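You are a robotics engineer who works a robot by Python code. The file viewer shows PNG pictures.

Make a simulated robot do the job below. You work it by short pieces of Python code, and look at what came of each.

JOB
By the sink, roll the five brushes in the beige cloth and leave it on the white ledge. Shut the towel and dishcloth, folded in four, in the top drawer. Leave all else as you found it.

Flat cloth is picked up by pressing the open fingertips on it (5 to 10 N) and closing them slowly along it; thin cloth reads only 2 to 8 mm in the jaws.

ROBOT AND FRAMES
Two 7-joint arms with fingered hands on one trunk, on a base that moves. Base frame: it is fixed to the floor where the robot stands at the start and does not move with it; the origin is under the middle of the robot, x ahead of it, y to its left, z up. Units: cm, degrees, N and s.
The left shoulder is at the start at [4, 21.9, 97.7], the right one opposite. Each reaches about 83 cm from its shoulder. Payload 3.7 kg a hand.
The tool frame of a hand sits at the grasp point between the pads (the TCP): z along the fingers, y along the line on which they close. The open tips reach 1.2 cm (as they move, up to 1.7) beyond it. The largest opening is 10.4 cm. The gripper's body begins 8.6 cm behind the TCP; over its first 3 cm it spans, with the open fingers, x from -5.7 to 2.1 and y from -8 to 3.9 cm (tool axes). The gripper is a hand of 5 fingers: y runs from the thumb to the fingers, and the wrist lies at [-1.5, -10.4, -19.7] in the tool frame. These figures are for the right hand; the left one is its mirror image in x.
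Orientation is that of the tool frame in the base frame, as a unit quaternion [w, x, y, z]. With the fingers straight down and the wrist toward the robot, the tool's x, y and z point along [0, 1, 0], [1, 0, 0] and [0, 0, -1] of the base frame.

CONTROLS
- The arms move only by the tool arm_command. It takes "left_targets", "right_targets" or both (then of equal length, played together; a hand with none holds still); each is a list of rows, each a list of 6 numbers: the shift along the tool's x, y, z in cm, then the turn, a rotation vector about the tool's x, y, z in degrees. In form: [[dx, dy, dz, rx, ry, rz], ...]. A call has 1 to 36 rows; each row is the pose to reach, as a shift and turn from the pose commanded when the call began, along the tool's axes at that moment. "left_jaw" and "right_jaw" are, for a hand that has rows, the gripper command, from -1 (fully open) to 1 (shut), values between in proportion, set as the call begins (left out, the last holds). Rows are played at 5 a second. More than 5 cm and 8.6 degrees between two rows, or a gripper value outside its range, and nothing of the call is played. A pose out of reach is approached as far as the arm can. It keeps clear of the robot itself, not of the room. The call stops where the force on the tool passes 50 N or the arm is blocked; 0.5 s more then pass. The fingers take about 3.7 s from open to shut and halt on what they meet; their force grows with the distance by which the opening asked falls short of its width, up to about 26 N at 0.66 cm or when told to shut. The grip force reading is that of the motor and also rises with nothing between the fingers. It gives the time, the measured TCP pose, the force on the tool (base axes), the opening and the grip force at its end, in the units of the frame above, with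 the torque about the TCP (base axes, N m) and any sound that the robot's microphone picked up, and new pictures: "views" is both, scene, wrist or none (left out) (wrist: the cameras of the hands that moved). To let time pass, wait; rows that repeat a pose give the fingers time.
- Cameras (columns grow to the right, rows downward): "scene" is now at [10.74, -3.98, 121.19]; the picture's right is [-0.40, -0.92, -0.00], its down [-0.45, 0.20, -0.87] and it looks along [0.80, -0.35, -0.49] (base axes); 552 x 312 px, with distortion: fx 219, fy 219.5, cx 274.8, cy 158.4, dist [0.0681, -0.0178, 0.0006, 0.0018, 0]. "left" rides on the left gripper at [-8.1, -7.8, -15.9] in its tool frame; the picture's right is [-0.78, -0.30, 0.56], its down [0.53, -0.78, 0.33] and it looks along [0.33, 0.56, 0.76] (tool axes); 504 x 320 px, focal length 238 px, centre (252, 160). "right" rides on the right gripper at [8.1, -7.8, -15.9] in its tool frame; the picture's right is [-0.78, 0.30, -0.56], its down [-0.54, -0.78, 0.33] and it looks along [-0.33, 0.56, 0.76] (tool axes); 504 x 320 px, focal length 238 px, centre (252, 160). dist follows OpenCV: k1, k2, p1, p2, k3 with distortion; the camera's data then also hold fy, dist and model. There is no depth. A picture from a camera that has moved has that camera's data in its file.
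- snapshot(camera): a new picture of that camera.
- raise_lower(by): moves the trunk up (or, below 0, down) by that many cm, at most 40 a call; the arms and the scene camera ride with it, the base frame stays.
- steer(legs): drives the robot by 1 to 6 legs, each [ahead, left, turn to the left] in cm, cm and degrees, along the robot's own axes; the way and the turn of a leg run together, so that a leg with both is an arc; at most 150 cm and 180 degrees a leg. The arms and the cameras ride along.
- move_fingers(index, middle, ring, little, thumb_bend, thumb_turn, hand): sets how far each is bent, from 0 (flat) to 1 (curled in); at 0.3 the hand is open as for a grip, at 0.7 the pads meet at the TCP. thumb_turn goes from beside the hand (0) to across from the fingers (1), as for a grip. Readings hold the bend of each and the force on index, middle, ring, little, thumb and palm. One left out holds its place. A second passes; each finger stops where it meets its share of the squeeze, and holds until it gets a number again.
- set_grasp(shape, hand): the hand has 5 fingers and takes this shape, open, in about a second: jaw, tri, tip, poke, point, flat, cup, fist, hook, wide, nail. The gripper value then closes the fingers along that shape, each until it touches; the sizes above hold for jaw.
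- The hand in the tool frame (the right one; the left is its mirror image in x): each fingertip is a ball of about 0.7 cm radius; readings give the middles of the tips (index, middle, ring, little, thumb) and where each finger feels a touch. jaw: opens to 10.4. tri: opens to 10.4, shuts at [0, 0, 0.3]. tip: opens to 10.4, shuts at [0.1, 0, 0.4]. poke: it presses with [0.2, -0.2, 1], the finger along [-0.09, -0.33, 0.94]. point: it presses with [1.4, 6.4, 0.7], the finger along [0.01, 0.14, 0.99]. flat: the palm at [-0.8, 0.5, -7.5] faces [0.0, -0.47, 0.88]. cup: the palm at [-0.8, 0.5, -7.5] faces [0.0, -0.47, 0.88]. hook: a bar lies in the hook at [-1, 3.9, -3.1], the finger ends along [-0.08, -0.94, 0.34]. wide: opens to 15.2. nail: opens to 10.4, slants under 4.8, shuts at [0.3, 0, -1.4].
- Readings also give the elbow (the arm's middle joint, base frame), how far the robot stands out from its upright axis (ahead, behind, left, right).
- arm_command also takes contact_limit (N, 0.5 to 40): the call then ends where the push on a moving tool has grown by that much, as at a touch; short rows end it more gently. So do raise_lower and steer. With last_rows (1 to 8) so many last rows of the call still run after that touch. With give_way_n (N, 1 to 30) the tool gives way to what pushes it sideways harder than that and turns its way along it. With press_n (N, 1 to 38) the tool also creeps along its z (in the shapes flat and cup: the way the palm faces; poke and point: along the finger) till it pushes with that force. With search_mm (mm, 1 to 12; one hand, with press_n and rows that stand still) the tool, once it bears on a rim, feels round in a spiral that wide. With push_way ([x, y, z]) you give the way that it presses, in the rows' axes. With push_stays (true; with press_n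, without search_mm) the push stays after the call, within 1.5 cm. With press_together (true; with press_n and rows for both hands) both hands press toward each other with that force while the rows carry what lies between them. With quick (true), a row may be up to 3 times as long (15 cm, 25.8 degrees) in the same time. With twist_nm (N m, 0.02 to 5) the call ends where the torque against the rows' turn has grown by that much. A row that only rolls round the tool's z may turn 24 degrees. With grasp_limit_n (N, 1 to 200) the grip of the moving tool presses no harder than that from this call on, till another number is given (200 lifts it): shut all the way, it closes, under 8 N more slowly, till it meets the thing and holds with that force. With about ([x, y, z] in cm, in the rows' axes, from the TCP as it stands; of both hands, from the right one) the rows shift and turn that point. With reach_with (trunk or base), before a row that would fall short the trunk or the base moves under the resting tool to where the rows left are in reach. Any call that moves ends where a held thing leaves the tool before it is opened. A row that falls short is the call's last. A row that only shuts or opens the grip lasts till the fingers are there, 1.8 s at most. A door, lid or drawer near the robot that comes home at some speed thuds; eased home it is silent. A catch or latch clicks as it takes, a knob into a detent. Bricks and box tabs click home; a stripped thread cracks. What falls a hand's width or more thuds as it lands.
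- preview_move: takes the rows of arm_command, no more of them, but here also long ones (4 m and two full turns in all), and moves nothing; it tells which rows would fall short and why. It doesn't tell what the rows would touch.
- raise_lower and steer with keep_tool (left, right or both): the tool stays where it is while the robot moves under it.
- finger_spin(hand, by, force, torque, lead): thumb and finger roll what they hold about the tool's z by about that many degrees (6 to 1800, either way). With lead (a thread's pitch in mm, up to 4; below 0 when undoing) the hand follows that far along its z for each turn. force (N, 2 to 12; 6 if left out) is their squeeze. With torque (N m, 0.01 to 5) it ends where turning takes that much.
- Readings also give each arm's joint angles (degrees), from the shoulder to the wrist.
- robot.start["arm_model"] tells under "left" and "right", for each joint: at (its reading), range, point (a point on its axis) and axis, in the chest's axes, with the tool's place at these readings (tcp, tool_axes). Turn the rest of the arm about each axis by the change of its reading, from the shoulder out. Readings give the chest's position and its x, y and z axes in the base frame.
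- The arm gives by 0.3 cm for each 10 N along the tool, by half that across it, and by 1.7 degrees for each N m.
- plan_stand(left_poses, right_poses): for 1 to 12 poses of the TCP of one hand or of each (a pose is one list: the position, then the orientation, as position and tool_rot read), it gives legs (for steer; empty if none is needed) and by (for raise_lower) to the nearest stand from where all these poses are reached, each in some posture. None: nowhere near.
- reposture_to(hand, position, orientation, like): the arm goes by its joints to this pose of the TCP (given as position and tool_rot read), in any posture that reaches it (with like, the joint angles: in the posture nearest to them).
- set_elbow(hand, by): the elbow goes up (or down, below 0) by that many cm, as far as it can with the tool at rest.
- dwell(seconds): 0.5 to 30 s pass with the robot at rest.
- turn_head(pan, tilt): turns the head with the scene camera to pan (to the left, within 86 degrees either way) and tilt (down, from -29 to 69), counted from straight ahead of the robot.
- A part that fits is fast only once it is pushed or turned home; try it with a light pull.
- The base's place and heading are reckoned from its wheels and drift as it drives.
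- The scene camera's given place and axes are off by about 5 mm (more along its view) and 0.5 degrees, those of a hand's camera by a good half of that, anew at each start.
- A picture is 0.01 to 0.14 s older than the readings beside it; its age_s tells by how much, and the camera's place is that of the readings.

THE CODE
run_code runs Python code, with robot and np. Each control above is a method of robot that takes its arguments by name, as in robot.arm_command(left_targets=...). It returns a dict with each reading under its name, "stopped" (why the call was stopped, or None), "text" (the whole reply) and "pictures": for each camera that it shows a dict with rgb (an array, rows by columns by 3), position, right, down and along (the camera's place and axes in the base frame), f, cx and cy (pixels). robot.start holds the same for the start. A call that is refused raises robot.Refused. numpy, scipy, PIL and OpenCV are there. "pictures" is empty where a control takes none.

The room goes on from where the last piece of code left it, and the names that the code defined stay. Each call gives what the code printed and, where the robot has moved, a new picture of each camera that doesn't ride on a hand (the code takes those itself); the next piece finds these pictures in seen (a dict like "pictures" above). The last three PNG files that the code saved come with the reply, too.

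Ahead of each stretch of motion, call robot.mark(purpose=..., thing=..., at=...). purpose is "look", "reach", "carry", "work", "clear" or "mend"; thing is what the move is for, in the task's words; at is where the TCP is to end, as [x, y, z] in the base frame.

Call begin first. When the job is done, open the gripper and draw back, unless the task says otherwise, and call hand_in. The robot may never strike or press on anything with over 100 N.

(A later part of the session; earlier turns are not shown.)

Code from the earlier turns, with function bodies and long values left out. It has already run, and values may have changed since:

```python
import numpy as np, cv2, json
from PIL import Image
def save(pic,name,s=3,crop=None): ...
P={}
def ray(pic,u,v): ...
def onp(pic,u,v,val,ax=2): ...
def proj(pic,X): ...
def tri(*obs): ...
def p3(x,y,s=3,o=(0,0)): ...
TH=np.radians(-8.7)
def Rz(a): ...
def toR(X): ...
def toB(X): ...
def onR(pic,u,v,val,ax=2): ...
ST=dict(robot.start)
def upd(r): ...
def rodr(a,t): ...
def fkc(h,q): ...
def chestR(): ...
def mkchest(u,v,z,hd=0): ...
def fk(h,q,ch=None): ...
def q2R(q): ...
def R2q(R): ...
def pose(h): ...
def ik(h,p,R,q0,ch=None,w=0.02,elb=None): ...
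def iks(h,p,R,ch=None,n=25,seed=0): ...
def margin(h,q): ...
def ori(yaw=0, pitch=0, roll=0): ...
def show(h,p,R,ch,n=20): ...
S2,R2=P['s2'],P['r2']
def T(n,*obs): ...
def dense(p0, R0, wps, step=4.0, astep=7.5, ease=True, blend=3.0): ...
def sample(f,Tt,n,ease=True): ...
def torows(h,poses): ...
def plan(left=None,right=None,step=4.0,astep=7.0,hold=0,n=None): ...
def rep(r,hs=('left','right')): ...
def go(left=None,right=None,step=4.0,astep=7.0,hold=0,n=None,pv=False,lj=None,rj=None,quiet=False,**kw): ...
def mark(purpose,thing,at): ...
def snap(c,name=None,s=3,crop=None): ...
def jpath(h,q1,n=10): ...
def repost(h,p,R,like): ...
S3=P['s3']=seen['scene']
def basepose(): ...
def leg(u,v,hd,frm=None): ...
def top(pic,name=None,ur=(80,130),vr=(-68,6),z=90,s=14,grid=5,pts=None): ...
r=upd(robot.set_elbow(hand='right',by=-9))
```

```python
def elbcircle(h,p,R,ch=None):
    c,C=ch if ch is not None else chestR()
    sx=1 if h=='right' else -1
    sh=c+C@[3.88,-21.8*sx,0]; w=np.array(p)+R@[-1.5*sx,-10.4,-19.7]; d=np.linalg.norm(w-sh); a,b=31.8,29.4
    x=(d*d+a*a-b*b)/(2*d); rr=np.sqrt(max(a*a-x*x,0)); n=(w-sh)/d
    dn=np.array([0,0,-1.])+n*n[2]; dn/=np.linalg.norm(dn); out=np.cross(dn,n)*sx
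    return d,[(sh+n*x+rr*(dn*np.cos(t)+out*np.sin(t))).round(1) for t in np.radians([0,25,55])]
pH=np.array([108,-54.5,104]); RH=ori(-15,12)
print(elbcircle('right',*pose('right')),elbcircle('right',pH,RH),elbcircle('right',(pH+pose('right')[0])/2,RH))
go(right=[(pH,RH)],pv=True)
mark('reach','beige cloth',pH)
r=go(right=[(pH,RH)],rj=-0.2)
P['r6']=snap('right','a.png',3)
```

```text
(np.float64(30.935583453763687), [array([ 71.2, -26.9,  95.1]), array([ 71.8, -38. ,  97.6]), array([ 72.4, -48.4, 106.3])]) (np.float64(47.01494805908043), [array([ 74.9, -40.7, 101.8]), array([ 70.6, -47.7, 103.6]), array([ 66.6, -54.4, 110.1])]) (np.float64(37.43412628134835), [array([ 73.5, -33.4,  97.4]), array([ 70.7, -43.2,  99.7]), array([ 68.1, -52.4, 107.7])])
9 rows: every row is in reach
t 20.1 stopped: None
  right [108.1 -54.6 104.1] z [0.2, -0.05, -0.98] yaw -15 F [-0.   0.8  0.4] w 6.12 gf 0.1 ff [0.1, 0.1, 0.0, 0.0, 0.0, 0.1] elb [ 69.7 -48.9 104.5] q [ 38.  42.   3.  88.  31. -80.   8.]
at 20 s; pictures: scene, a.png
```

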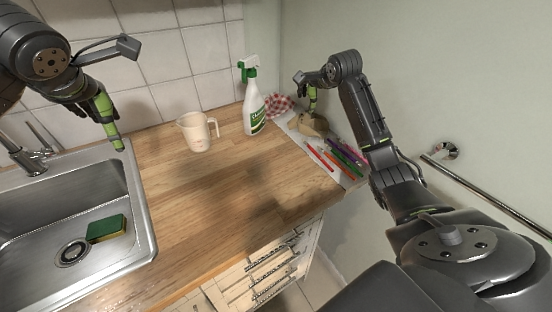

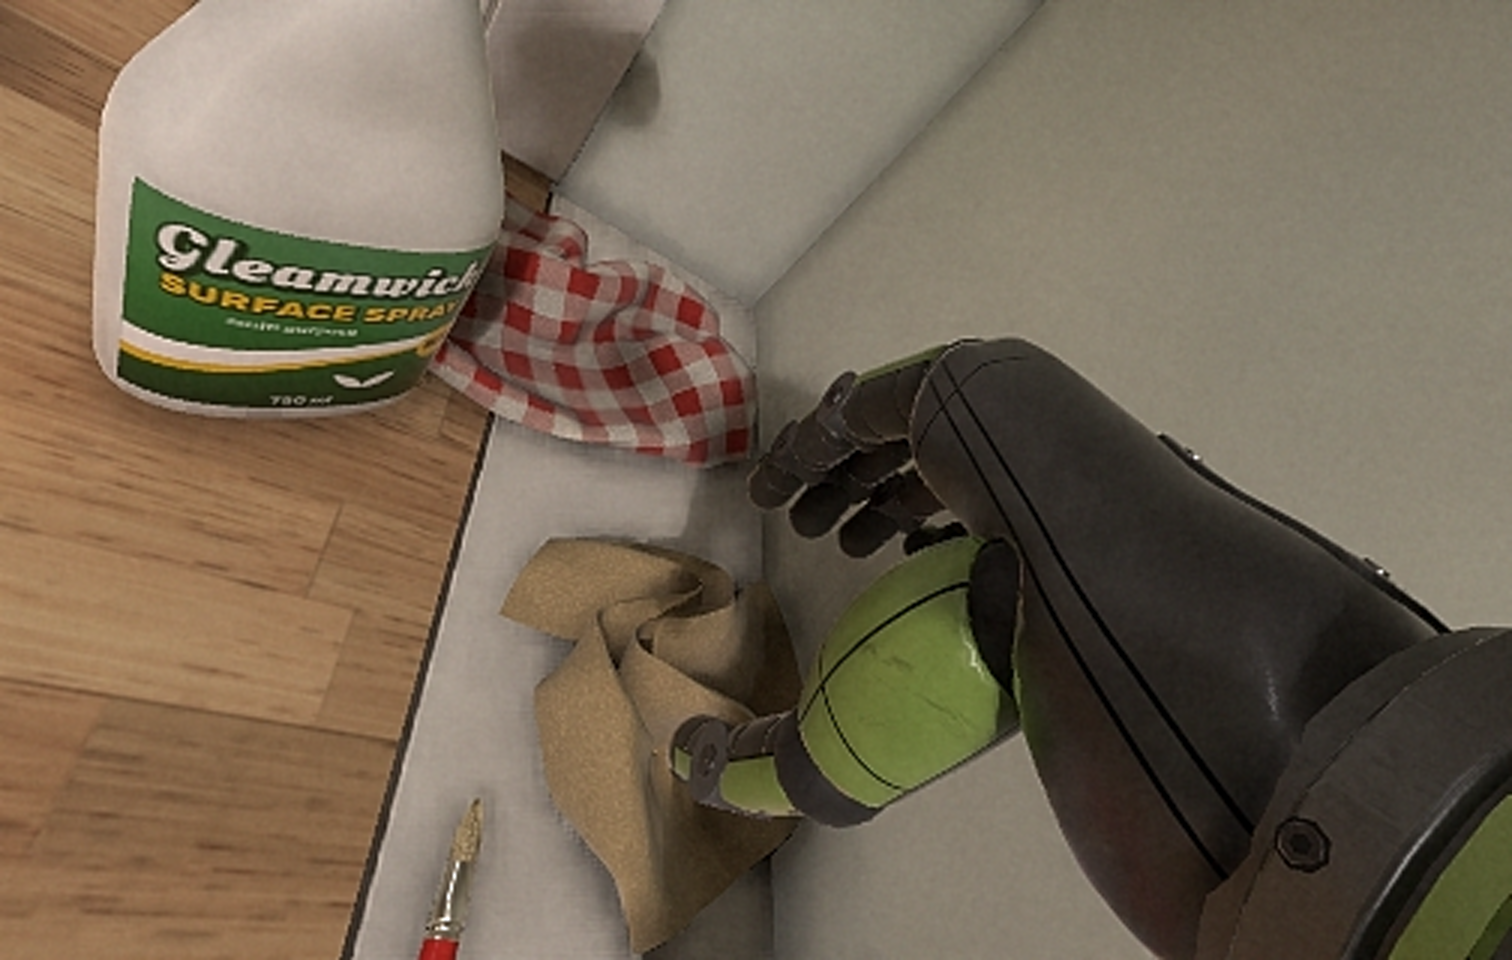

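```python
P['s6']=seen['scene']
a=top(P['r6'],None,ur=(98,145),vr=(-68,-36),s=20,z=90.3); b=top(P['s6'],None,ur=(98,145),vr=(-68,-36),s=20,z=90.3)
Image.fromarray(np.hstack([a,b])).save('a.png')
save(P['r6'],'b.png',8,(150,165,280,320))
top(P['s6'],'c.png',ur=(78,130),s=12)
```

```text
at 20 s; pictures: a.png, b.png, c.png
```

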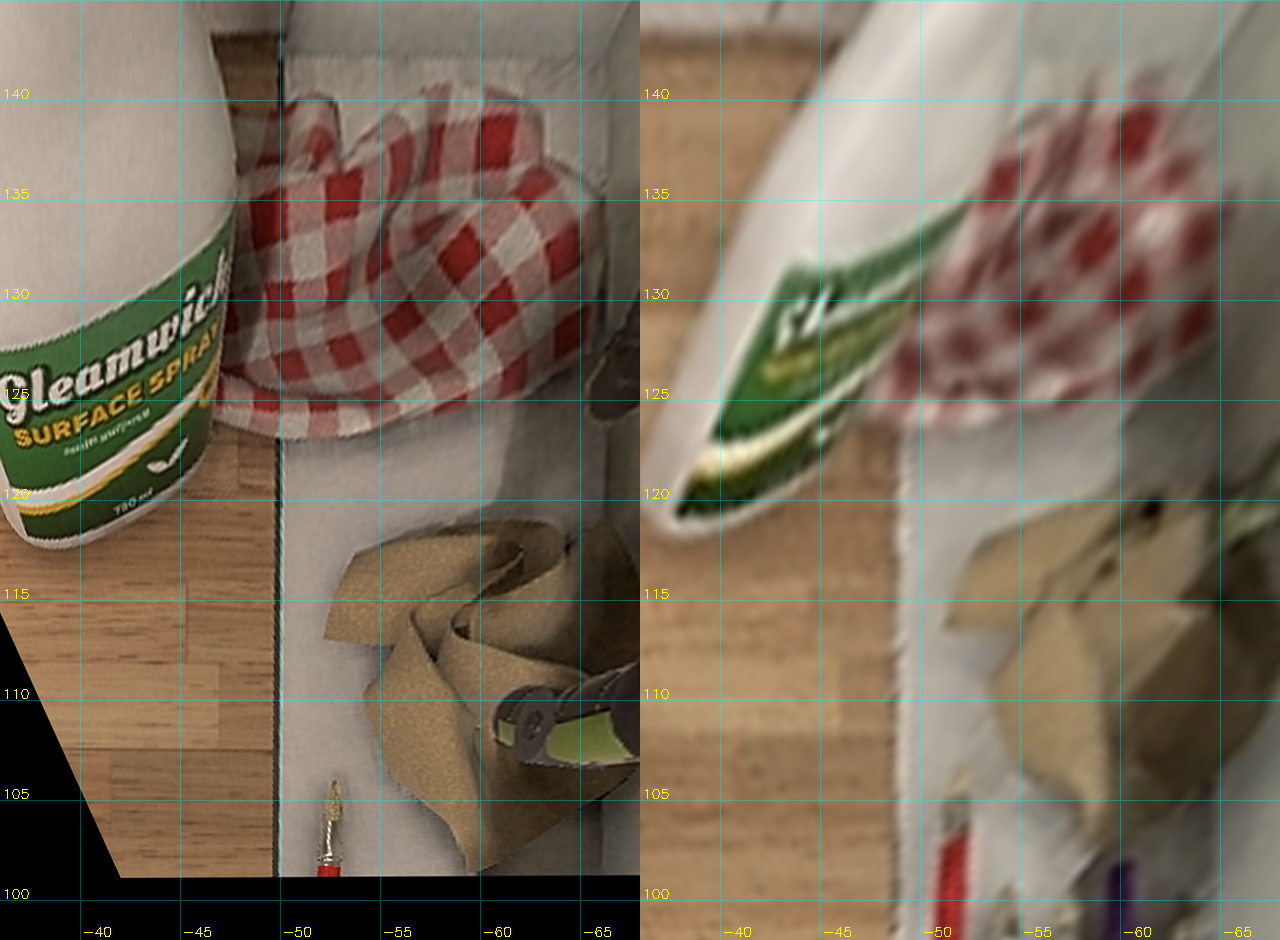

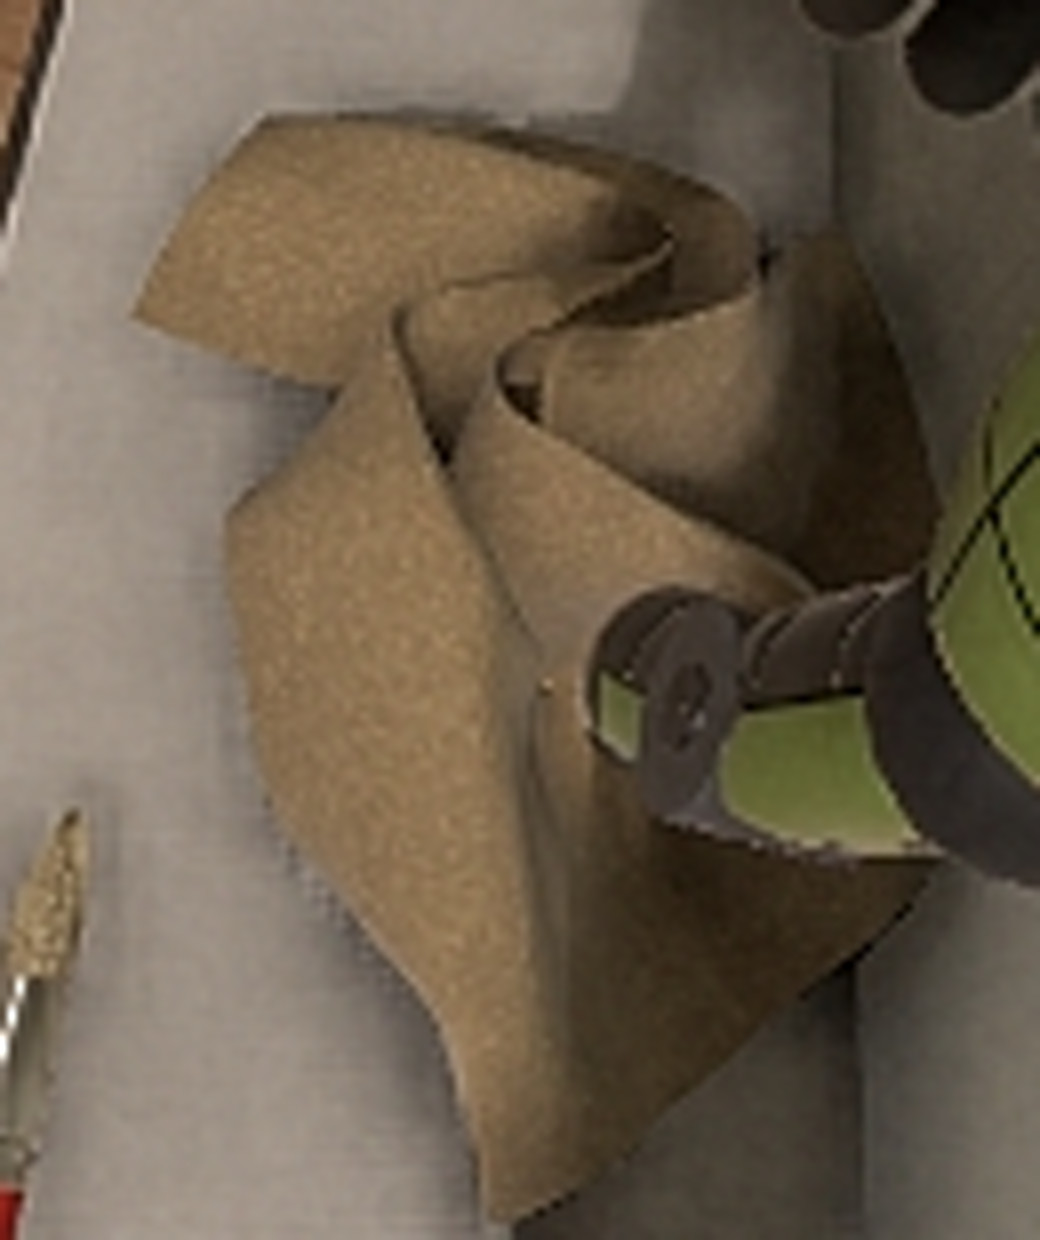

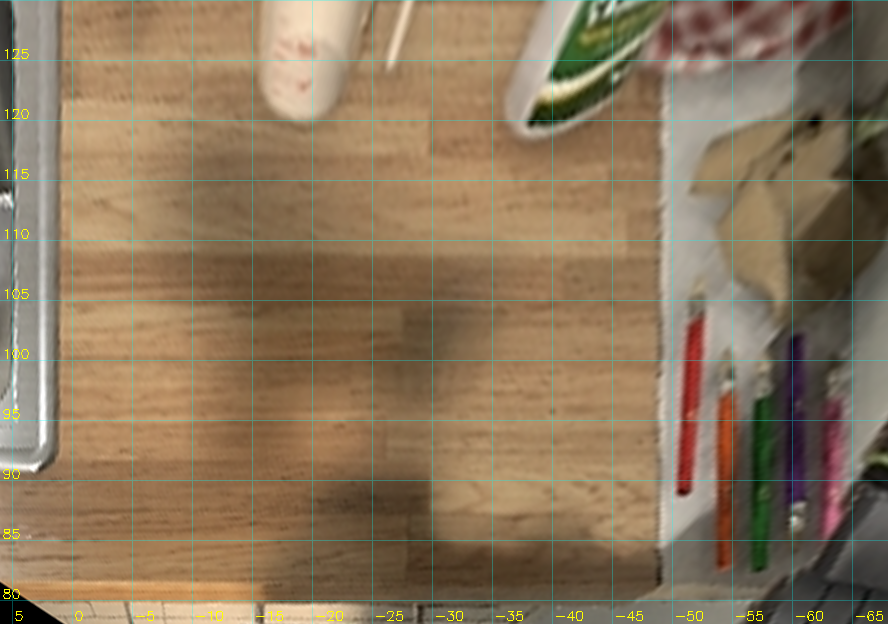

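```python
print(ST['right_fingertips'],ST['right_bend'])
def tips(h):
    p,R=pose(h); return p+np.array(ST[h+'_fingertips'])@R.T
print(tips('right'))
for q in tips('right'): print(proj(P['r6'],toB(q))[0]*3, proj(P['s6'],toB(q))[0])
print(tri((P['r6'],*p3(133,315,8,(150,165))),(P['s6'],*proj(P['s6'],toB([113.7,-51.3,90.3]))[0])))
pG=np.array([114.3,-54.2,91.3]); RG=ori(-15,0)
print(elbcircle('right',pG,RG)); go(right=[(pG,RG)],pv=True)
save(P['s6'],'a.png',12,(270,55,350,145))
```

```text
[[0.53, 3.89, 0.42], [-1.12, 3.81, 0.46], [-2.68, 3.93, -0.01], [-4.28, 4.06, -1.2], [0.1, -3.92, 0.29]] [0.46, 0.46, 0.46, 0.45, 0.47, 1.0]
[[112.  -55.  104.5]
 [111.5 -56.6 104.4]
 [111.1 -58.1 104.9]
 [110.6 -59.6 106.1]
 [104.4 -53.5 103. ]]
[764.1 495.8] [303.   95.1]
[804.1 526.7] [307.5  94.6]
[852.2 545.1] [311.9  92.5]
[916.9 557.7] [316.8  88.7]
[686.6 761. ] [312.9 110.6]
(array([104.5, -68.5,  90. ]), [0.51, 0.51])
(np.float64(57.059111273681474), [array([ 78.1, -40. , 105.2]), array([ 76.2, -44.3, 106.2]), array([ 74.8, -48.5, 109.9])])
5 rows: every row is in reach
at 20 s; pictures: scene, a.png
```

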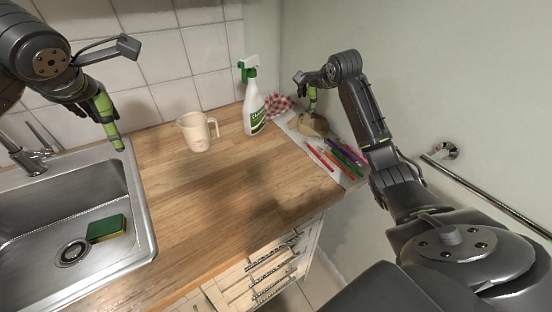

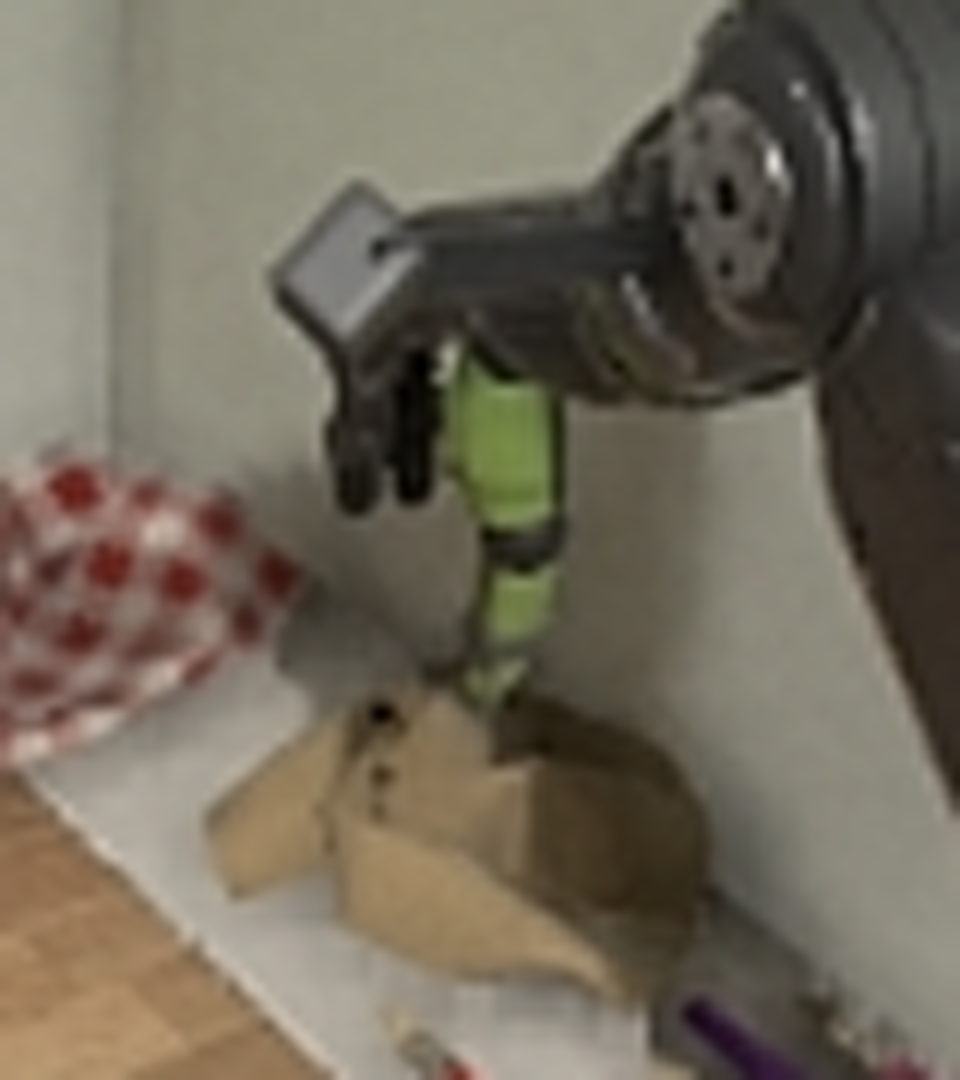

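```python
pG=np.array([114.7,-54.2,94.5]); RG=ori(-22,2)
mark('reach','beige cloth',pG)
upd(robot.set_grasp(shape='tri',hand='right'))
r=go(right=[(pG,RG)],rj=0.05,step=3,hold=2)
print(ST['right_fingertips']); print(tips('right'))
P['r7']=snap('right')
def overlay(pic,pts,name,s=3,crop=None):
    im=pic['rgb']; o=np.array([0,0])
    if crop: im=im[crop[1]:crop[3],crop[0]:crop[2]]; o=np.array(crop[:2])
    im=cv2.resize(im,None,fx=s,fy=s,interpolation=cv2.INTER_CUBIC)
    for q in pts:
        x=(proj(pic,toB(q))[0]-o+.5)*s-.5; cv2.circle(im,(int(x[0]),int(x[1])),5,(255,0,255),2)
    Image.fromarray(im).save(name)
def foot(h,z=90.2):
    t=tips(h); t[:,2]=z; return t
overlay(P['r7'],foot('right'),'a.png',5,(130,100,360,320))
```

```text
t 23.0 stopped: None
  right [114.8 -54.2  94.5] z [0.03, -0.01, -1.0] yaw -22 F [ 0.2 -0.2  0. ] w 5.02 gf 0.0 ff [0.1, 0.0, 0.1, 0.0, 0.0, 0.0] elb [ 76.1 -44.2 106.7] q [ 52.  32.  -8.  56.  20. -70.  10.]
[[0.94, 3.16, 0.4], [-0.9, 3.22, 0.4], [-2.5, -0.78, -5.54], [-3.73, -0.86, -6.21], [-0.08, -3.3, 0.28]]
[[118.1 -54.5  94.2]
 [117.5 -56.2  94.2]
 [113.  -56.2 100. ]
 [112.4 -57.3 100.7]
 [111.7 -53.   94.2]]
at 23 s; pictures: scene, a.png
```

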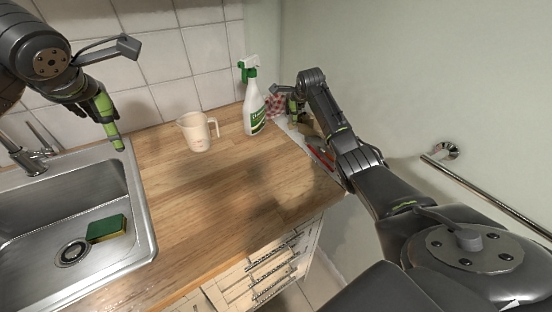

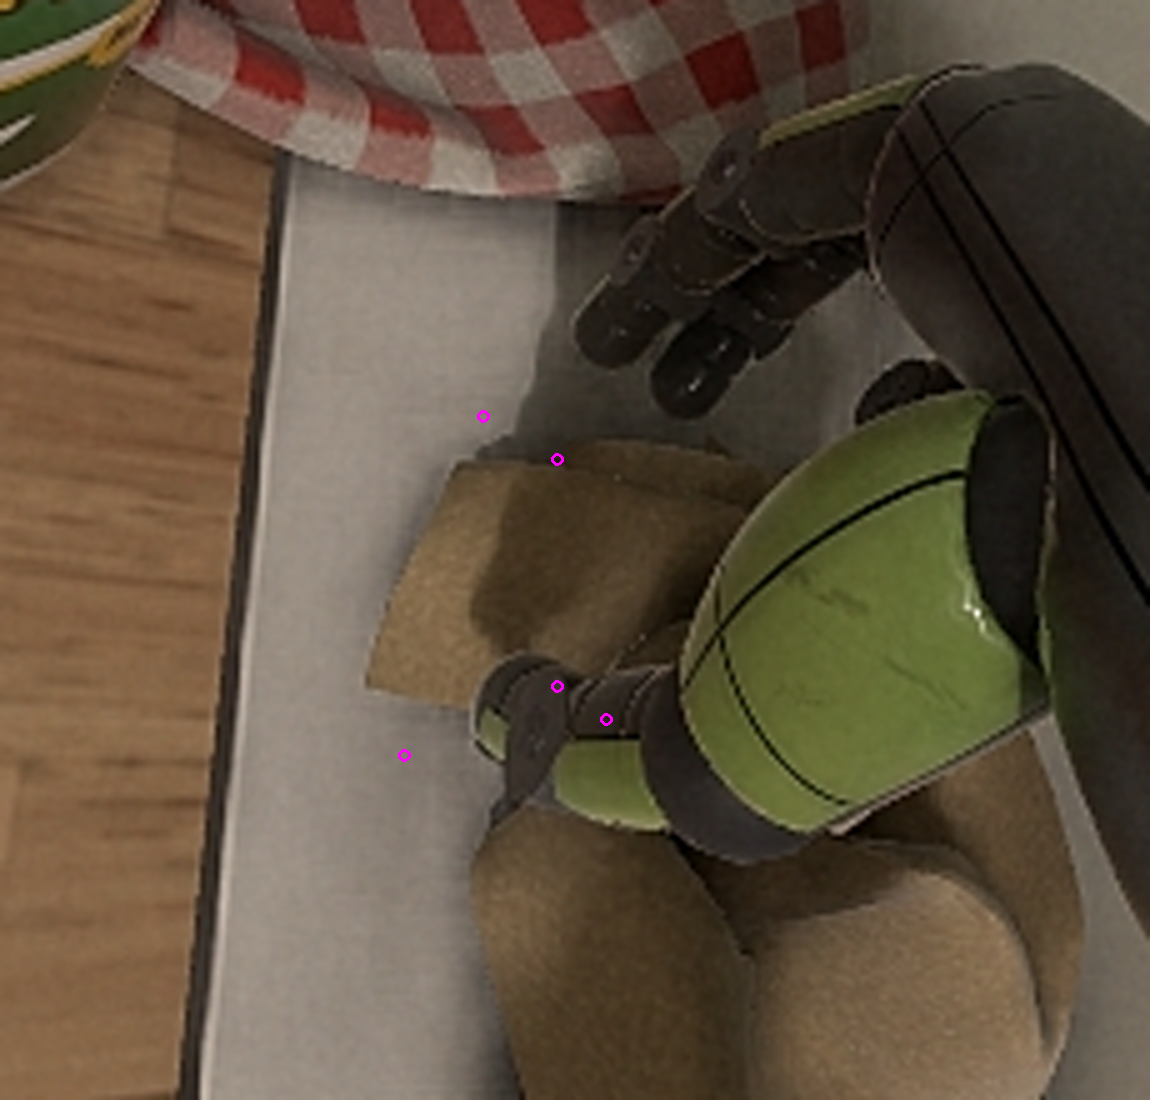

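```python
def TT(n,*obs):
    X,e=tri(*obs); print(n,toR(X),e); return toR(X)
TT('cornerA',(P['r6'],*p3(133,315,8,(150,165))),(P['r7'],*p3(365,686,5,(130,100))))
TT('flap far',(P['r6'],*p3(265,118,8,(150,165))),(P['r7'],*p3(457,464,5,(130,100))))
mark('reach','beige cloth',[114.7,-54.3,91.2])
r=go(right=[([114.7,-54.4,90.3],None)],step=1.0,contact_limit=4)
def still(h,n,jaw=None,quiet=False,**kw):
    a={h+'_targets':[[0,0,0,0,0,0]]*n}
    if jaw is not None: a[h+'_jaw']=jaw
    r=upd(robot.arm_command(**a,**kw))
    if not quiet: rep(r,[h])
    return r
snap('right','a.png',4,(130,100,360,320));
```

```text
cornerA [112.8 -51.9  91.1] [0.03, 0.03]
flap far [116.7 -53.4  91.2] [0.01, 0.01]
t 24.9 stopped: stopped in row 5 (right hand): the force on the tool changed by as much as was asked; the commanded pose now lies on the row's line, as far along as the tool got
  right [114.7 -54.3  92.1] z [0.03, -0.01, -1.0] yaw -22 F [0.2 0.2 0.6] w 4.98 gf 0.0 ff [0.1, 0.0, 0.0, 0.0, 0.6, 0.0] elb [ 75.7 -44.1 105.9] q [ 50.  31.  -7.  54.  20. -67.   9.]
at 25 s; pictures: scene, a.png
```

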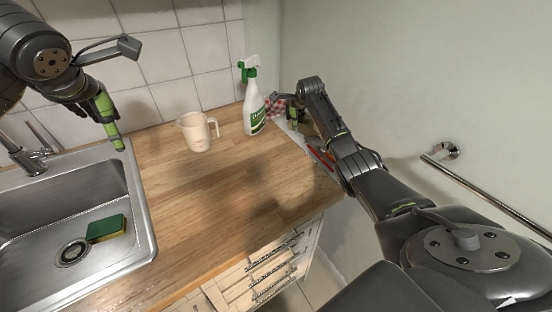

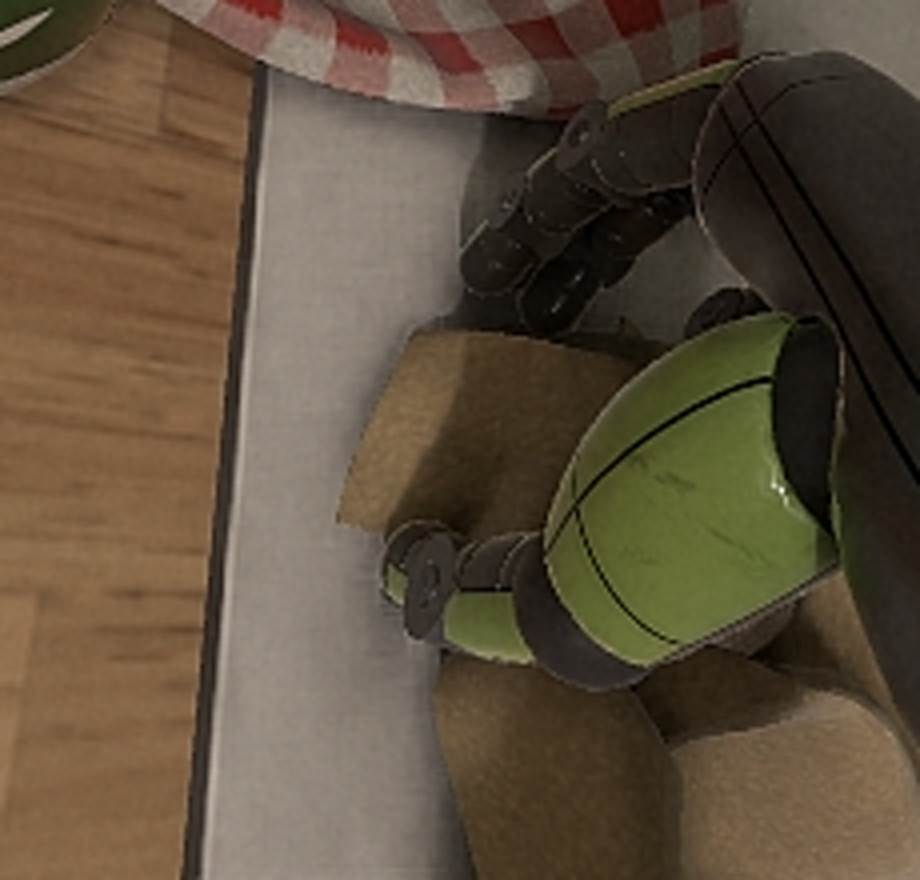

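```python
ZC=91.0
r=still('right',3,press_n=4,quiet=True)
r=still('right',10,jaw=1,press_n=4)
print(ST['right_fingertips'])
snap('right','a.png',4,(130,100,360,320));
mark('carry','beige cloth',[112,-52,103])
r=go(right=[([114.5,-54,95],None,1.5),([112,-52,103],None)],step=3)
snap('right','b.png',2);
```

```text
t 30.2 stopped: None
  right [114.7 -54.3  91.9] z [0.03, -0.01, -1.0] yaw -22 F [-1.2 -0.3  4.4] w 0.0 gf 26.2 ff [0.0, 0.0, 0.0, 0.0, 3.2, 0.0] elb [ 75.7 -44.  105.9] q [ 50.  31.  -7.  53.  20. -66.   9.]
[[0.84, -0.12, 0.26], [-0.84, -0.65, 0.08], [-2.53, -0.35, -6.52], [-3.71, -0.53, -6.98], [0.23, -1.44, 0.11]]
t 31.7 stopped: None
  right [112.  -52.  102.8] z [0.03, -0.01, -1.0] yaw -22 F [ 0.1 -0.1 -0.4] w 0.0 gf 26.3 ff [0.0, 0.1, 0.0, 0.1, 0.0, 0.1] elb [ 75.7 -45.4 107.5] q [ 53.  34.  -6.  72.  21. -86.  13.]
at 32 s; pictures: scene, a.png, b.png
```

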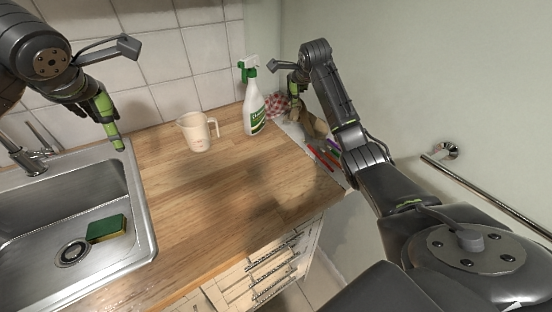

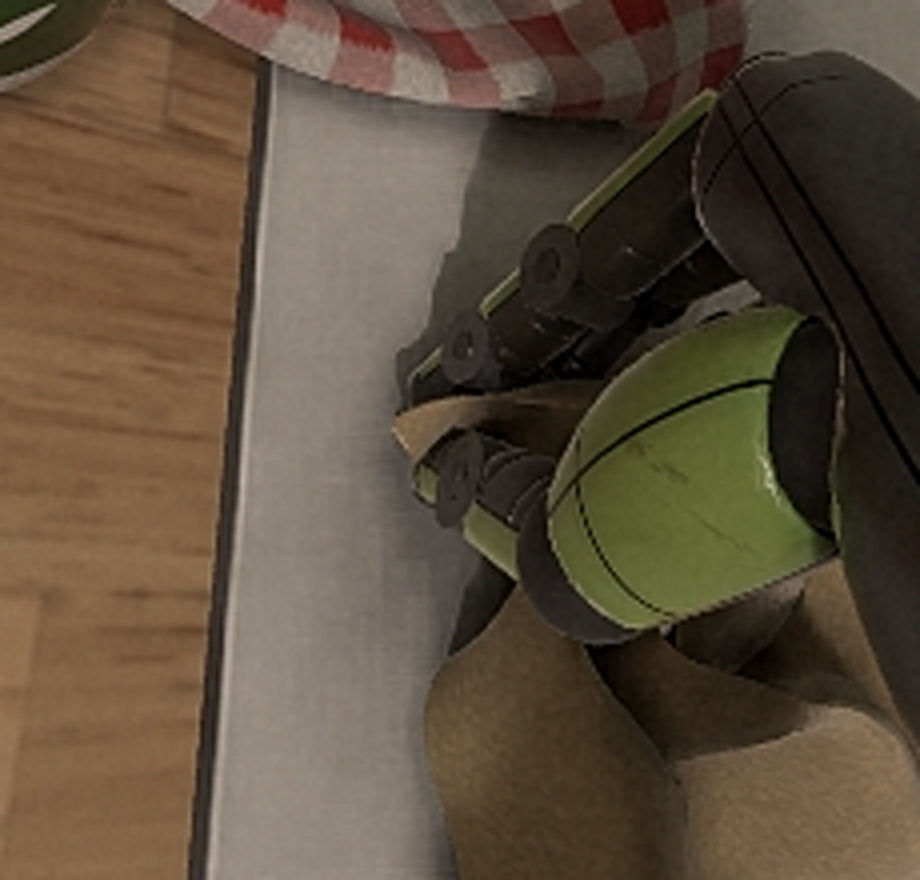

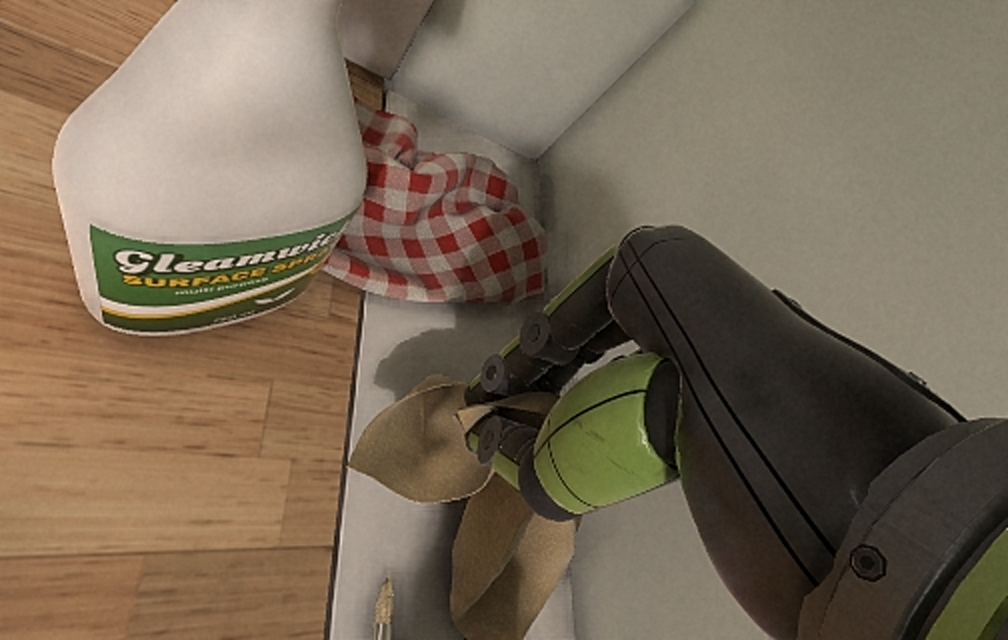

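```python
w=[([112,-55,112],ori(-20,20)),([111,-55,124],ori(-15,42))]
for p,R in w: print(elbcircle('right',p,R))
go(right=w,pv=True)
mark('carry','beige cloth',w[-1][0])
r=go(right=w,step=3)
snap('right','b.png',2); snap('left','c.png',2); snap('scene','a.png',5,(220,0,420,200));
```

```text
(np.float64(48.32326471827592), [array([ 78. , -41. , 105.8]), array([ 74.1, -47.8, 107.6]), array([ 69.9, -54. , 113.8])])
(np.float64(44.5245780379705), [array([ 77.5, -42.8, 106.6]), array([ 72.3, -50. , 108.5]), array([ 66.5, -56.2, 115.3])])
7 rows: every row is in reach
t 34.9 stopped: None
  right [110.9 -54.9 124. ] z [0.65, -0.17, -0.74] yaw -15 F [-0.3  1.   1.6] w 0.0 gf 26.0 ff [0.0, 0.1, 0.0, 0.1, 0.0, 0.0] elb [ 72.8 -48.9 108.2] q [ 50.  42.   5.  95.  27. -69.   8.]
at 36 s; pictures: scene, b.png, c.png, a.png
```

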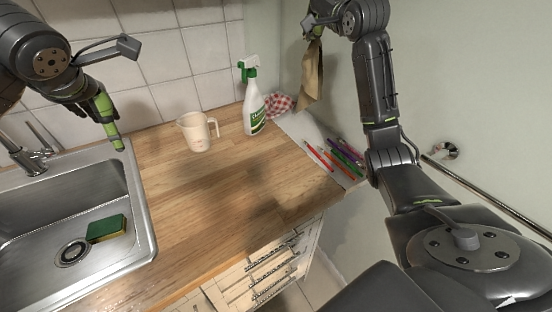

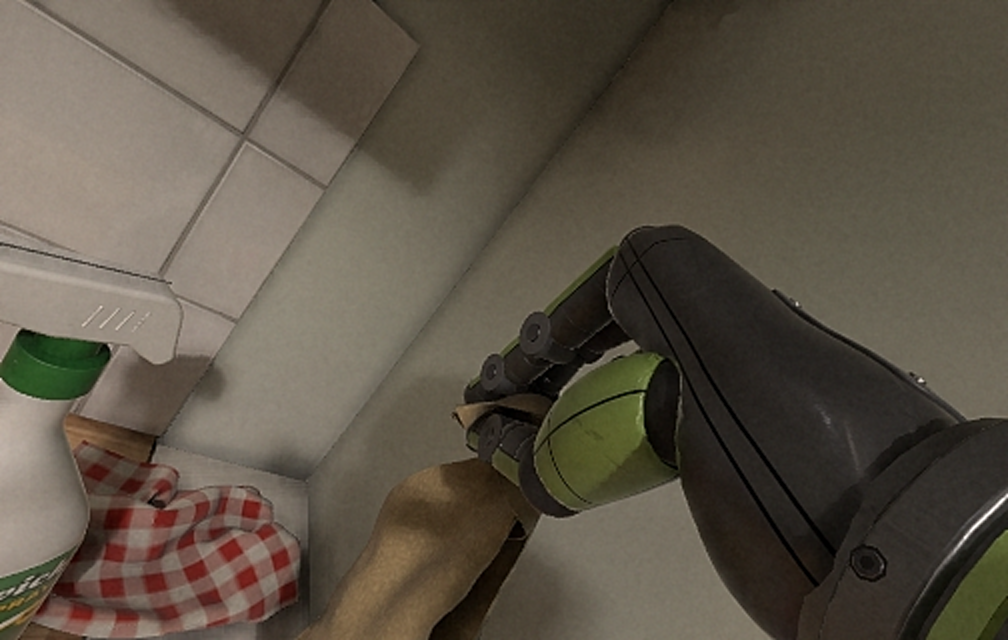

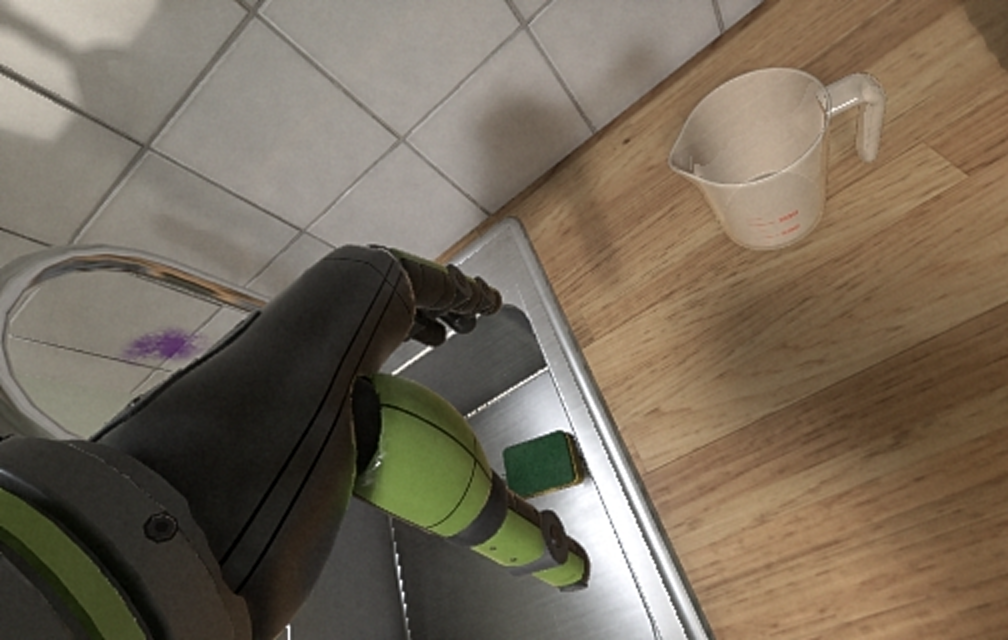

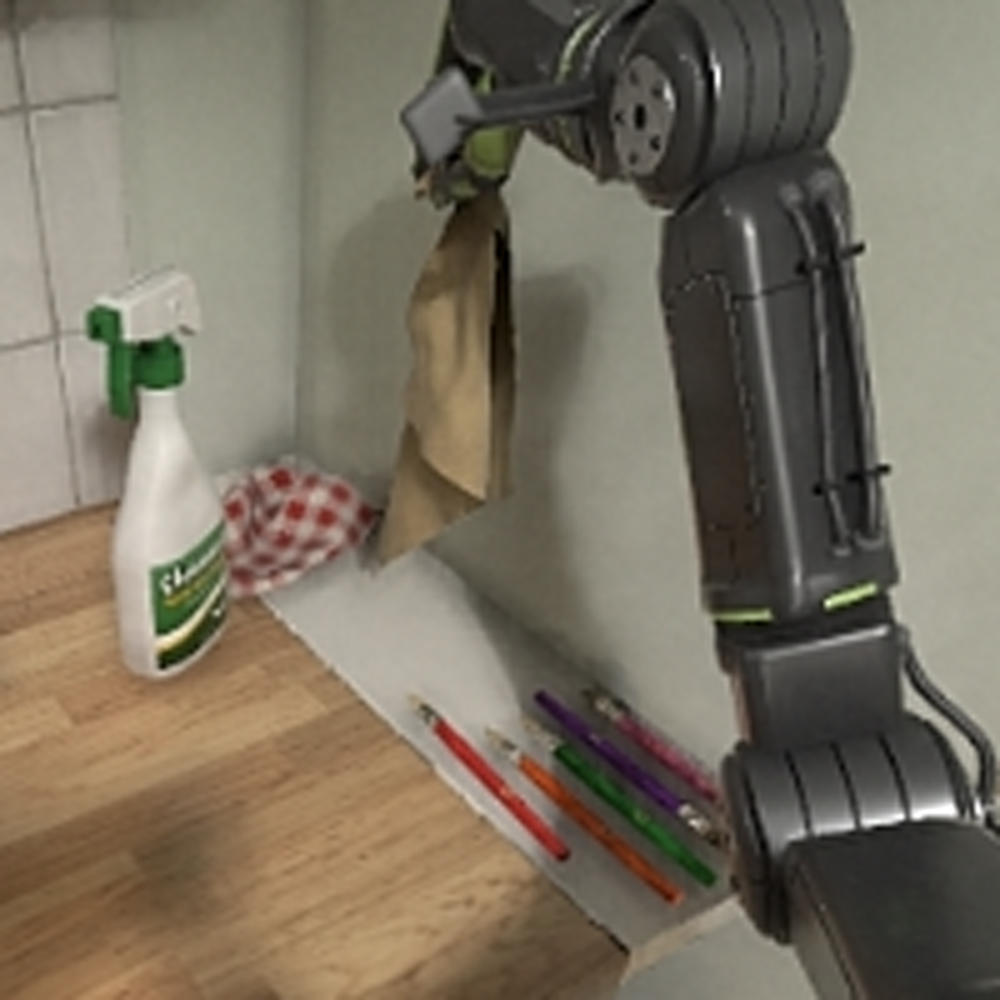

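```python
wr=[([101,-28,124],ori(15,48))]; wl=[([94,2,110],ori(-45,45))]
print(elbcircle('right',*wr[0]),elbcircle('left',*wl[0]))
print(ik('right',*wr[0],ST['right_joint angles'],w=.05),ik('left',*wl[0],ST['left_joint angles'],w=.05))
go(right=wr,left=wl,pv=True)
mark('carry','beige cloth',wr[-1][0])
r=go(right=wr,left=wl,step=3,lj=-0.2,hold=3)
P['l8']=snap('left','c.png',2); P['s8']=snap('scene','a.png',5,(130,10,330,210));P['r8']=snap('right')
```

```text
(np.float64(28.831374281030115), [array([ 76.5, -34. , 100.3]), array([ 72.9, -44.8, 102.8]), array([ 67.8, -54.4, 111.4])]) (np.float64(26.825780428817417), [array([64.3, 16.7, 91.7]), array([63.8, 28.3, 94.3]), array([ 64.6,  39.3, 103.2])])
(array([ 41.1,  33.1,  -0.7, 131.6,  37. , -77.7,  18.1]), 8.109474540866895e-05) (array([ 50.7,  64.2, -58.1, 135.7,  23. , -26.5,  52.4]), 0.00039065815977819735)
11 rows: every row is in reach
t 40.1 stopped: None
  left [ 93.9   2.1 110.1] z [0.5, -0.5, -0.71] yaw -45 F [-0.6 -0.2  0. ] w 6.42 gf 0.1 ff [0.0, 0.0, 0.0, 0.0, 0.0, 0.0] elb [ 65.9  43.9 112.5] q [ 49.  64. -56. 136.  25. -27.  51.]
  right [101.1 -28.  124. ] z [0.72, 0.19, -0.67] yaw 15 F [-0.2 -0.4  1.6] w 0.0 gf 25.5 ff [0.1, 0.0, 0.0, 0.1, 0.0, 0.1] elb [ 72.8 -44.5 102.8] q [ 41.  32.  -0. 131.  36. -78.  17.]
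at 42 s; pictures: scene, c.png, a.png
```

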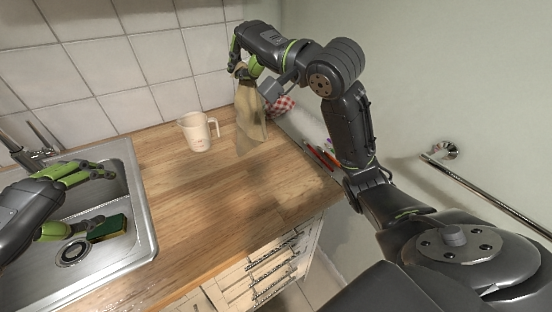

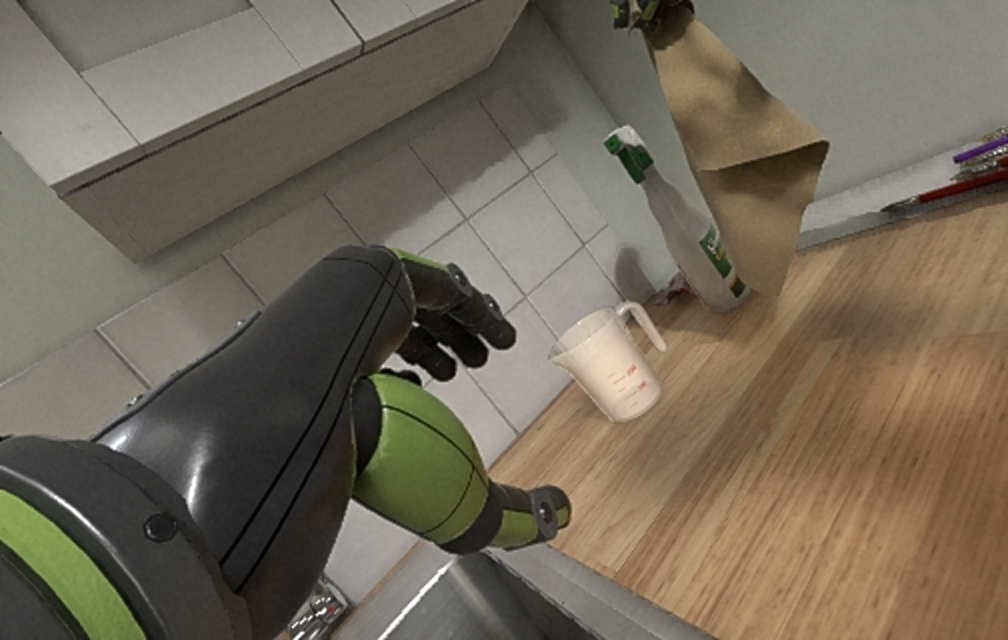

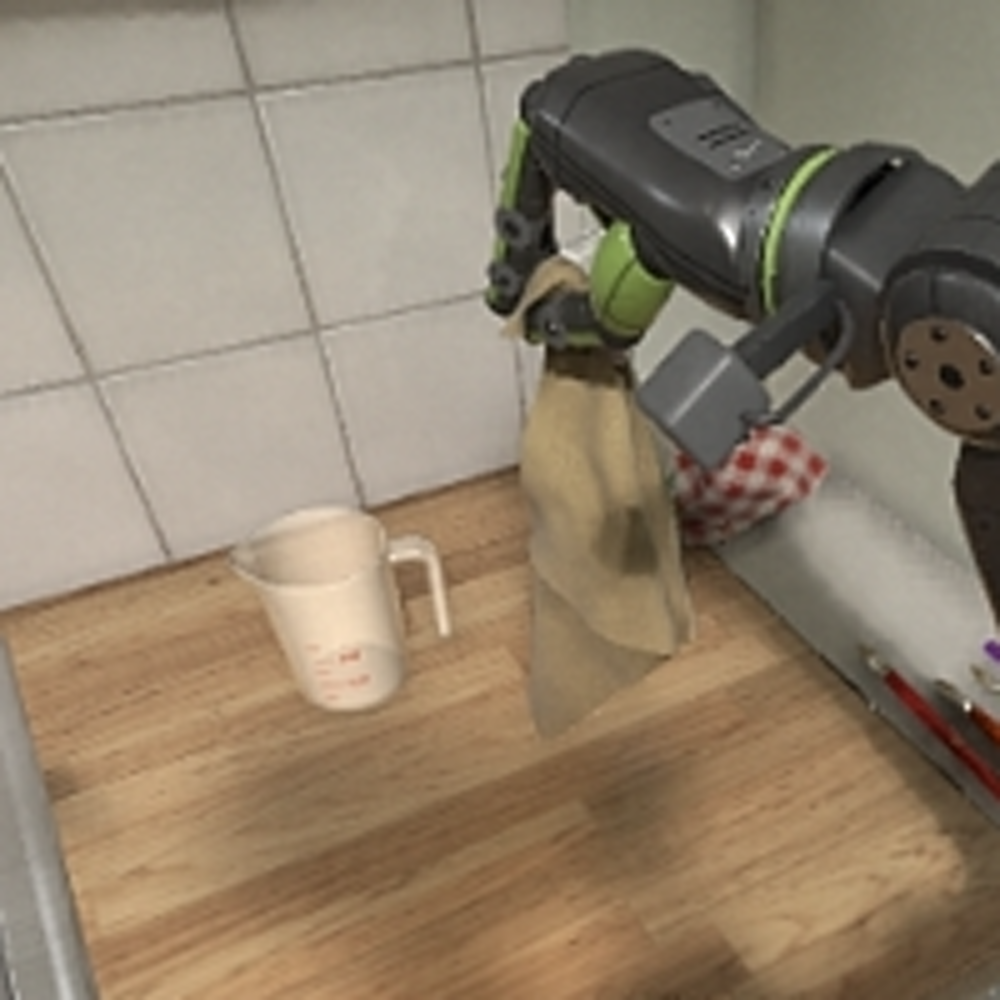

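```python
P['l8']=snap('left'); P['s8']=snap('scene')
def crop(pic,c,s): return cv2.resize(pic['rgb'][c[1]:c[3],c[0]:c[2]],None,fx=s,fy=s,interpolation=cv2.INTER_CUBIC)
def boost(im,g=1.0):
    im=im.astype(float); lo,hi=np.percentile(im,1),np.percentile(im,99.5); return (np.clip((im-lo)/(hi-lo),0,1)**g*255).astype('u1')
Image.fromarray(boost(crop(P['l8'],(295,0,435,160),6))).save('a.png')
Image.fromarray(boost(crop(P['s8'],(215,50,290,165),9))).save('b.png')
save(P['r8'],'c.png',2)
```

```text
at 42 s; pictures: a.png, b.png, c.png
```

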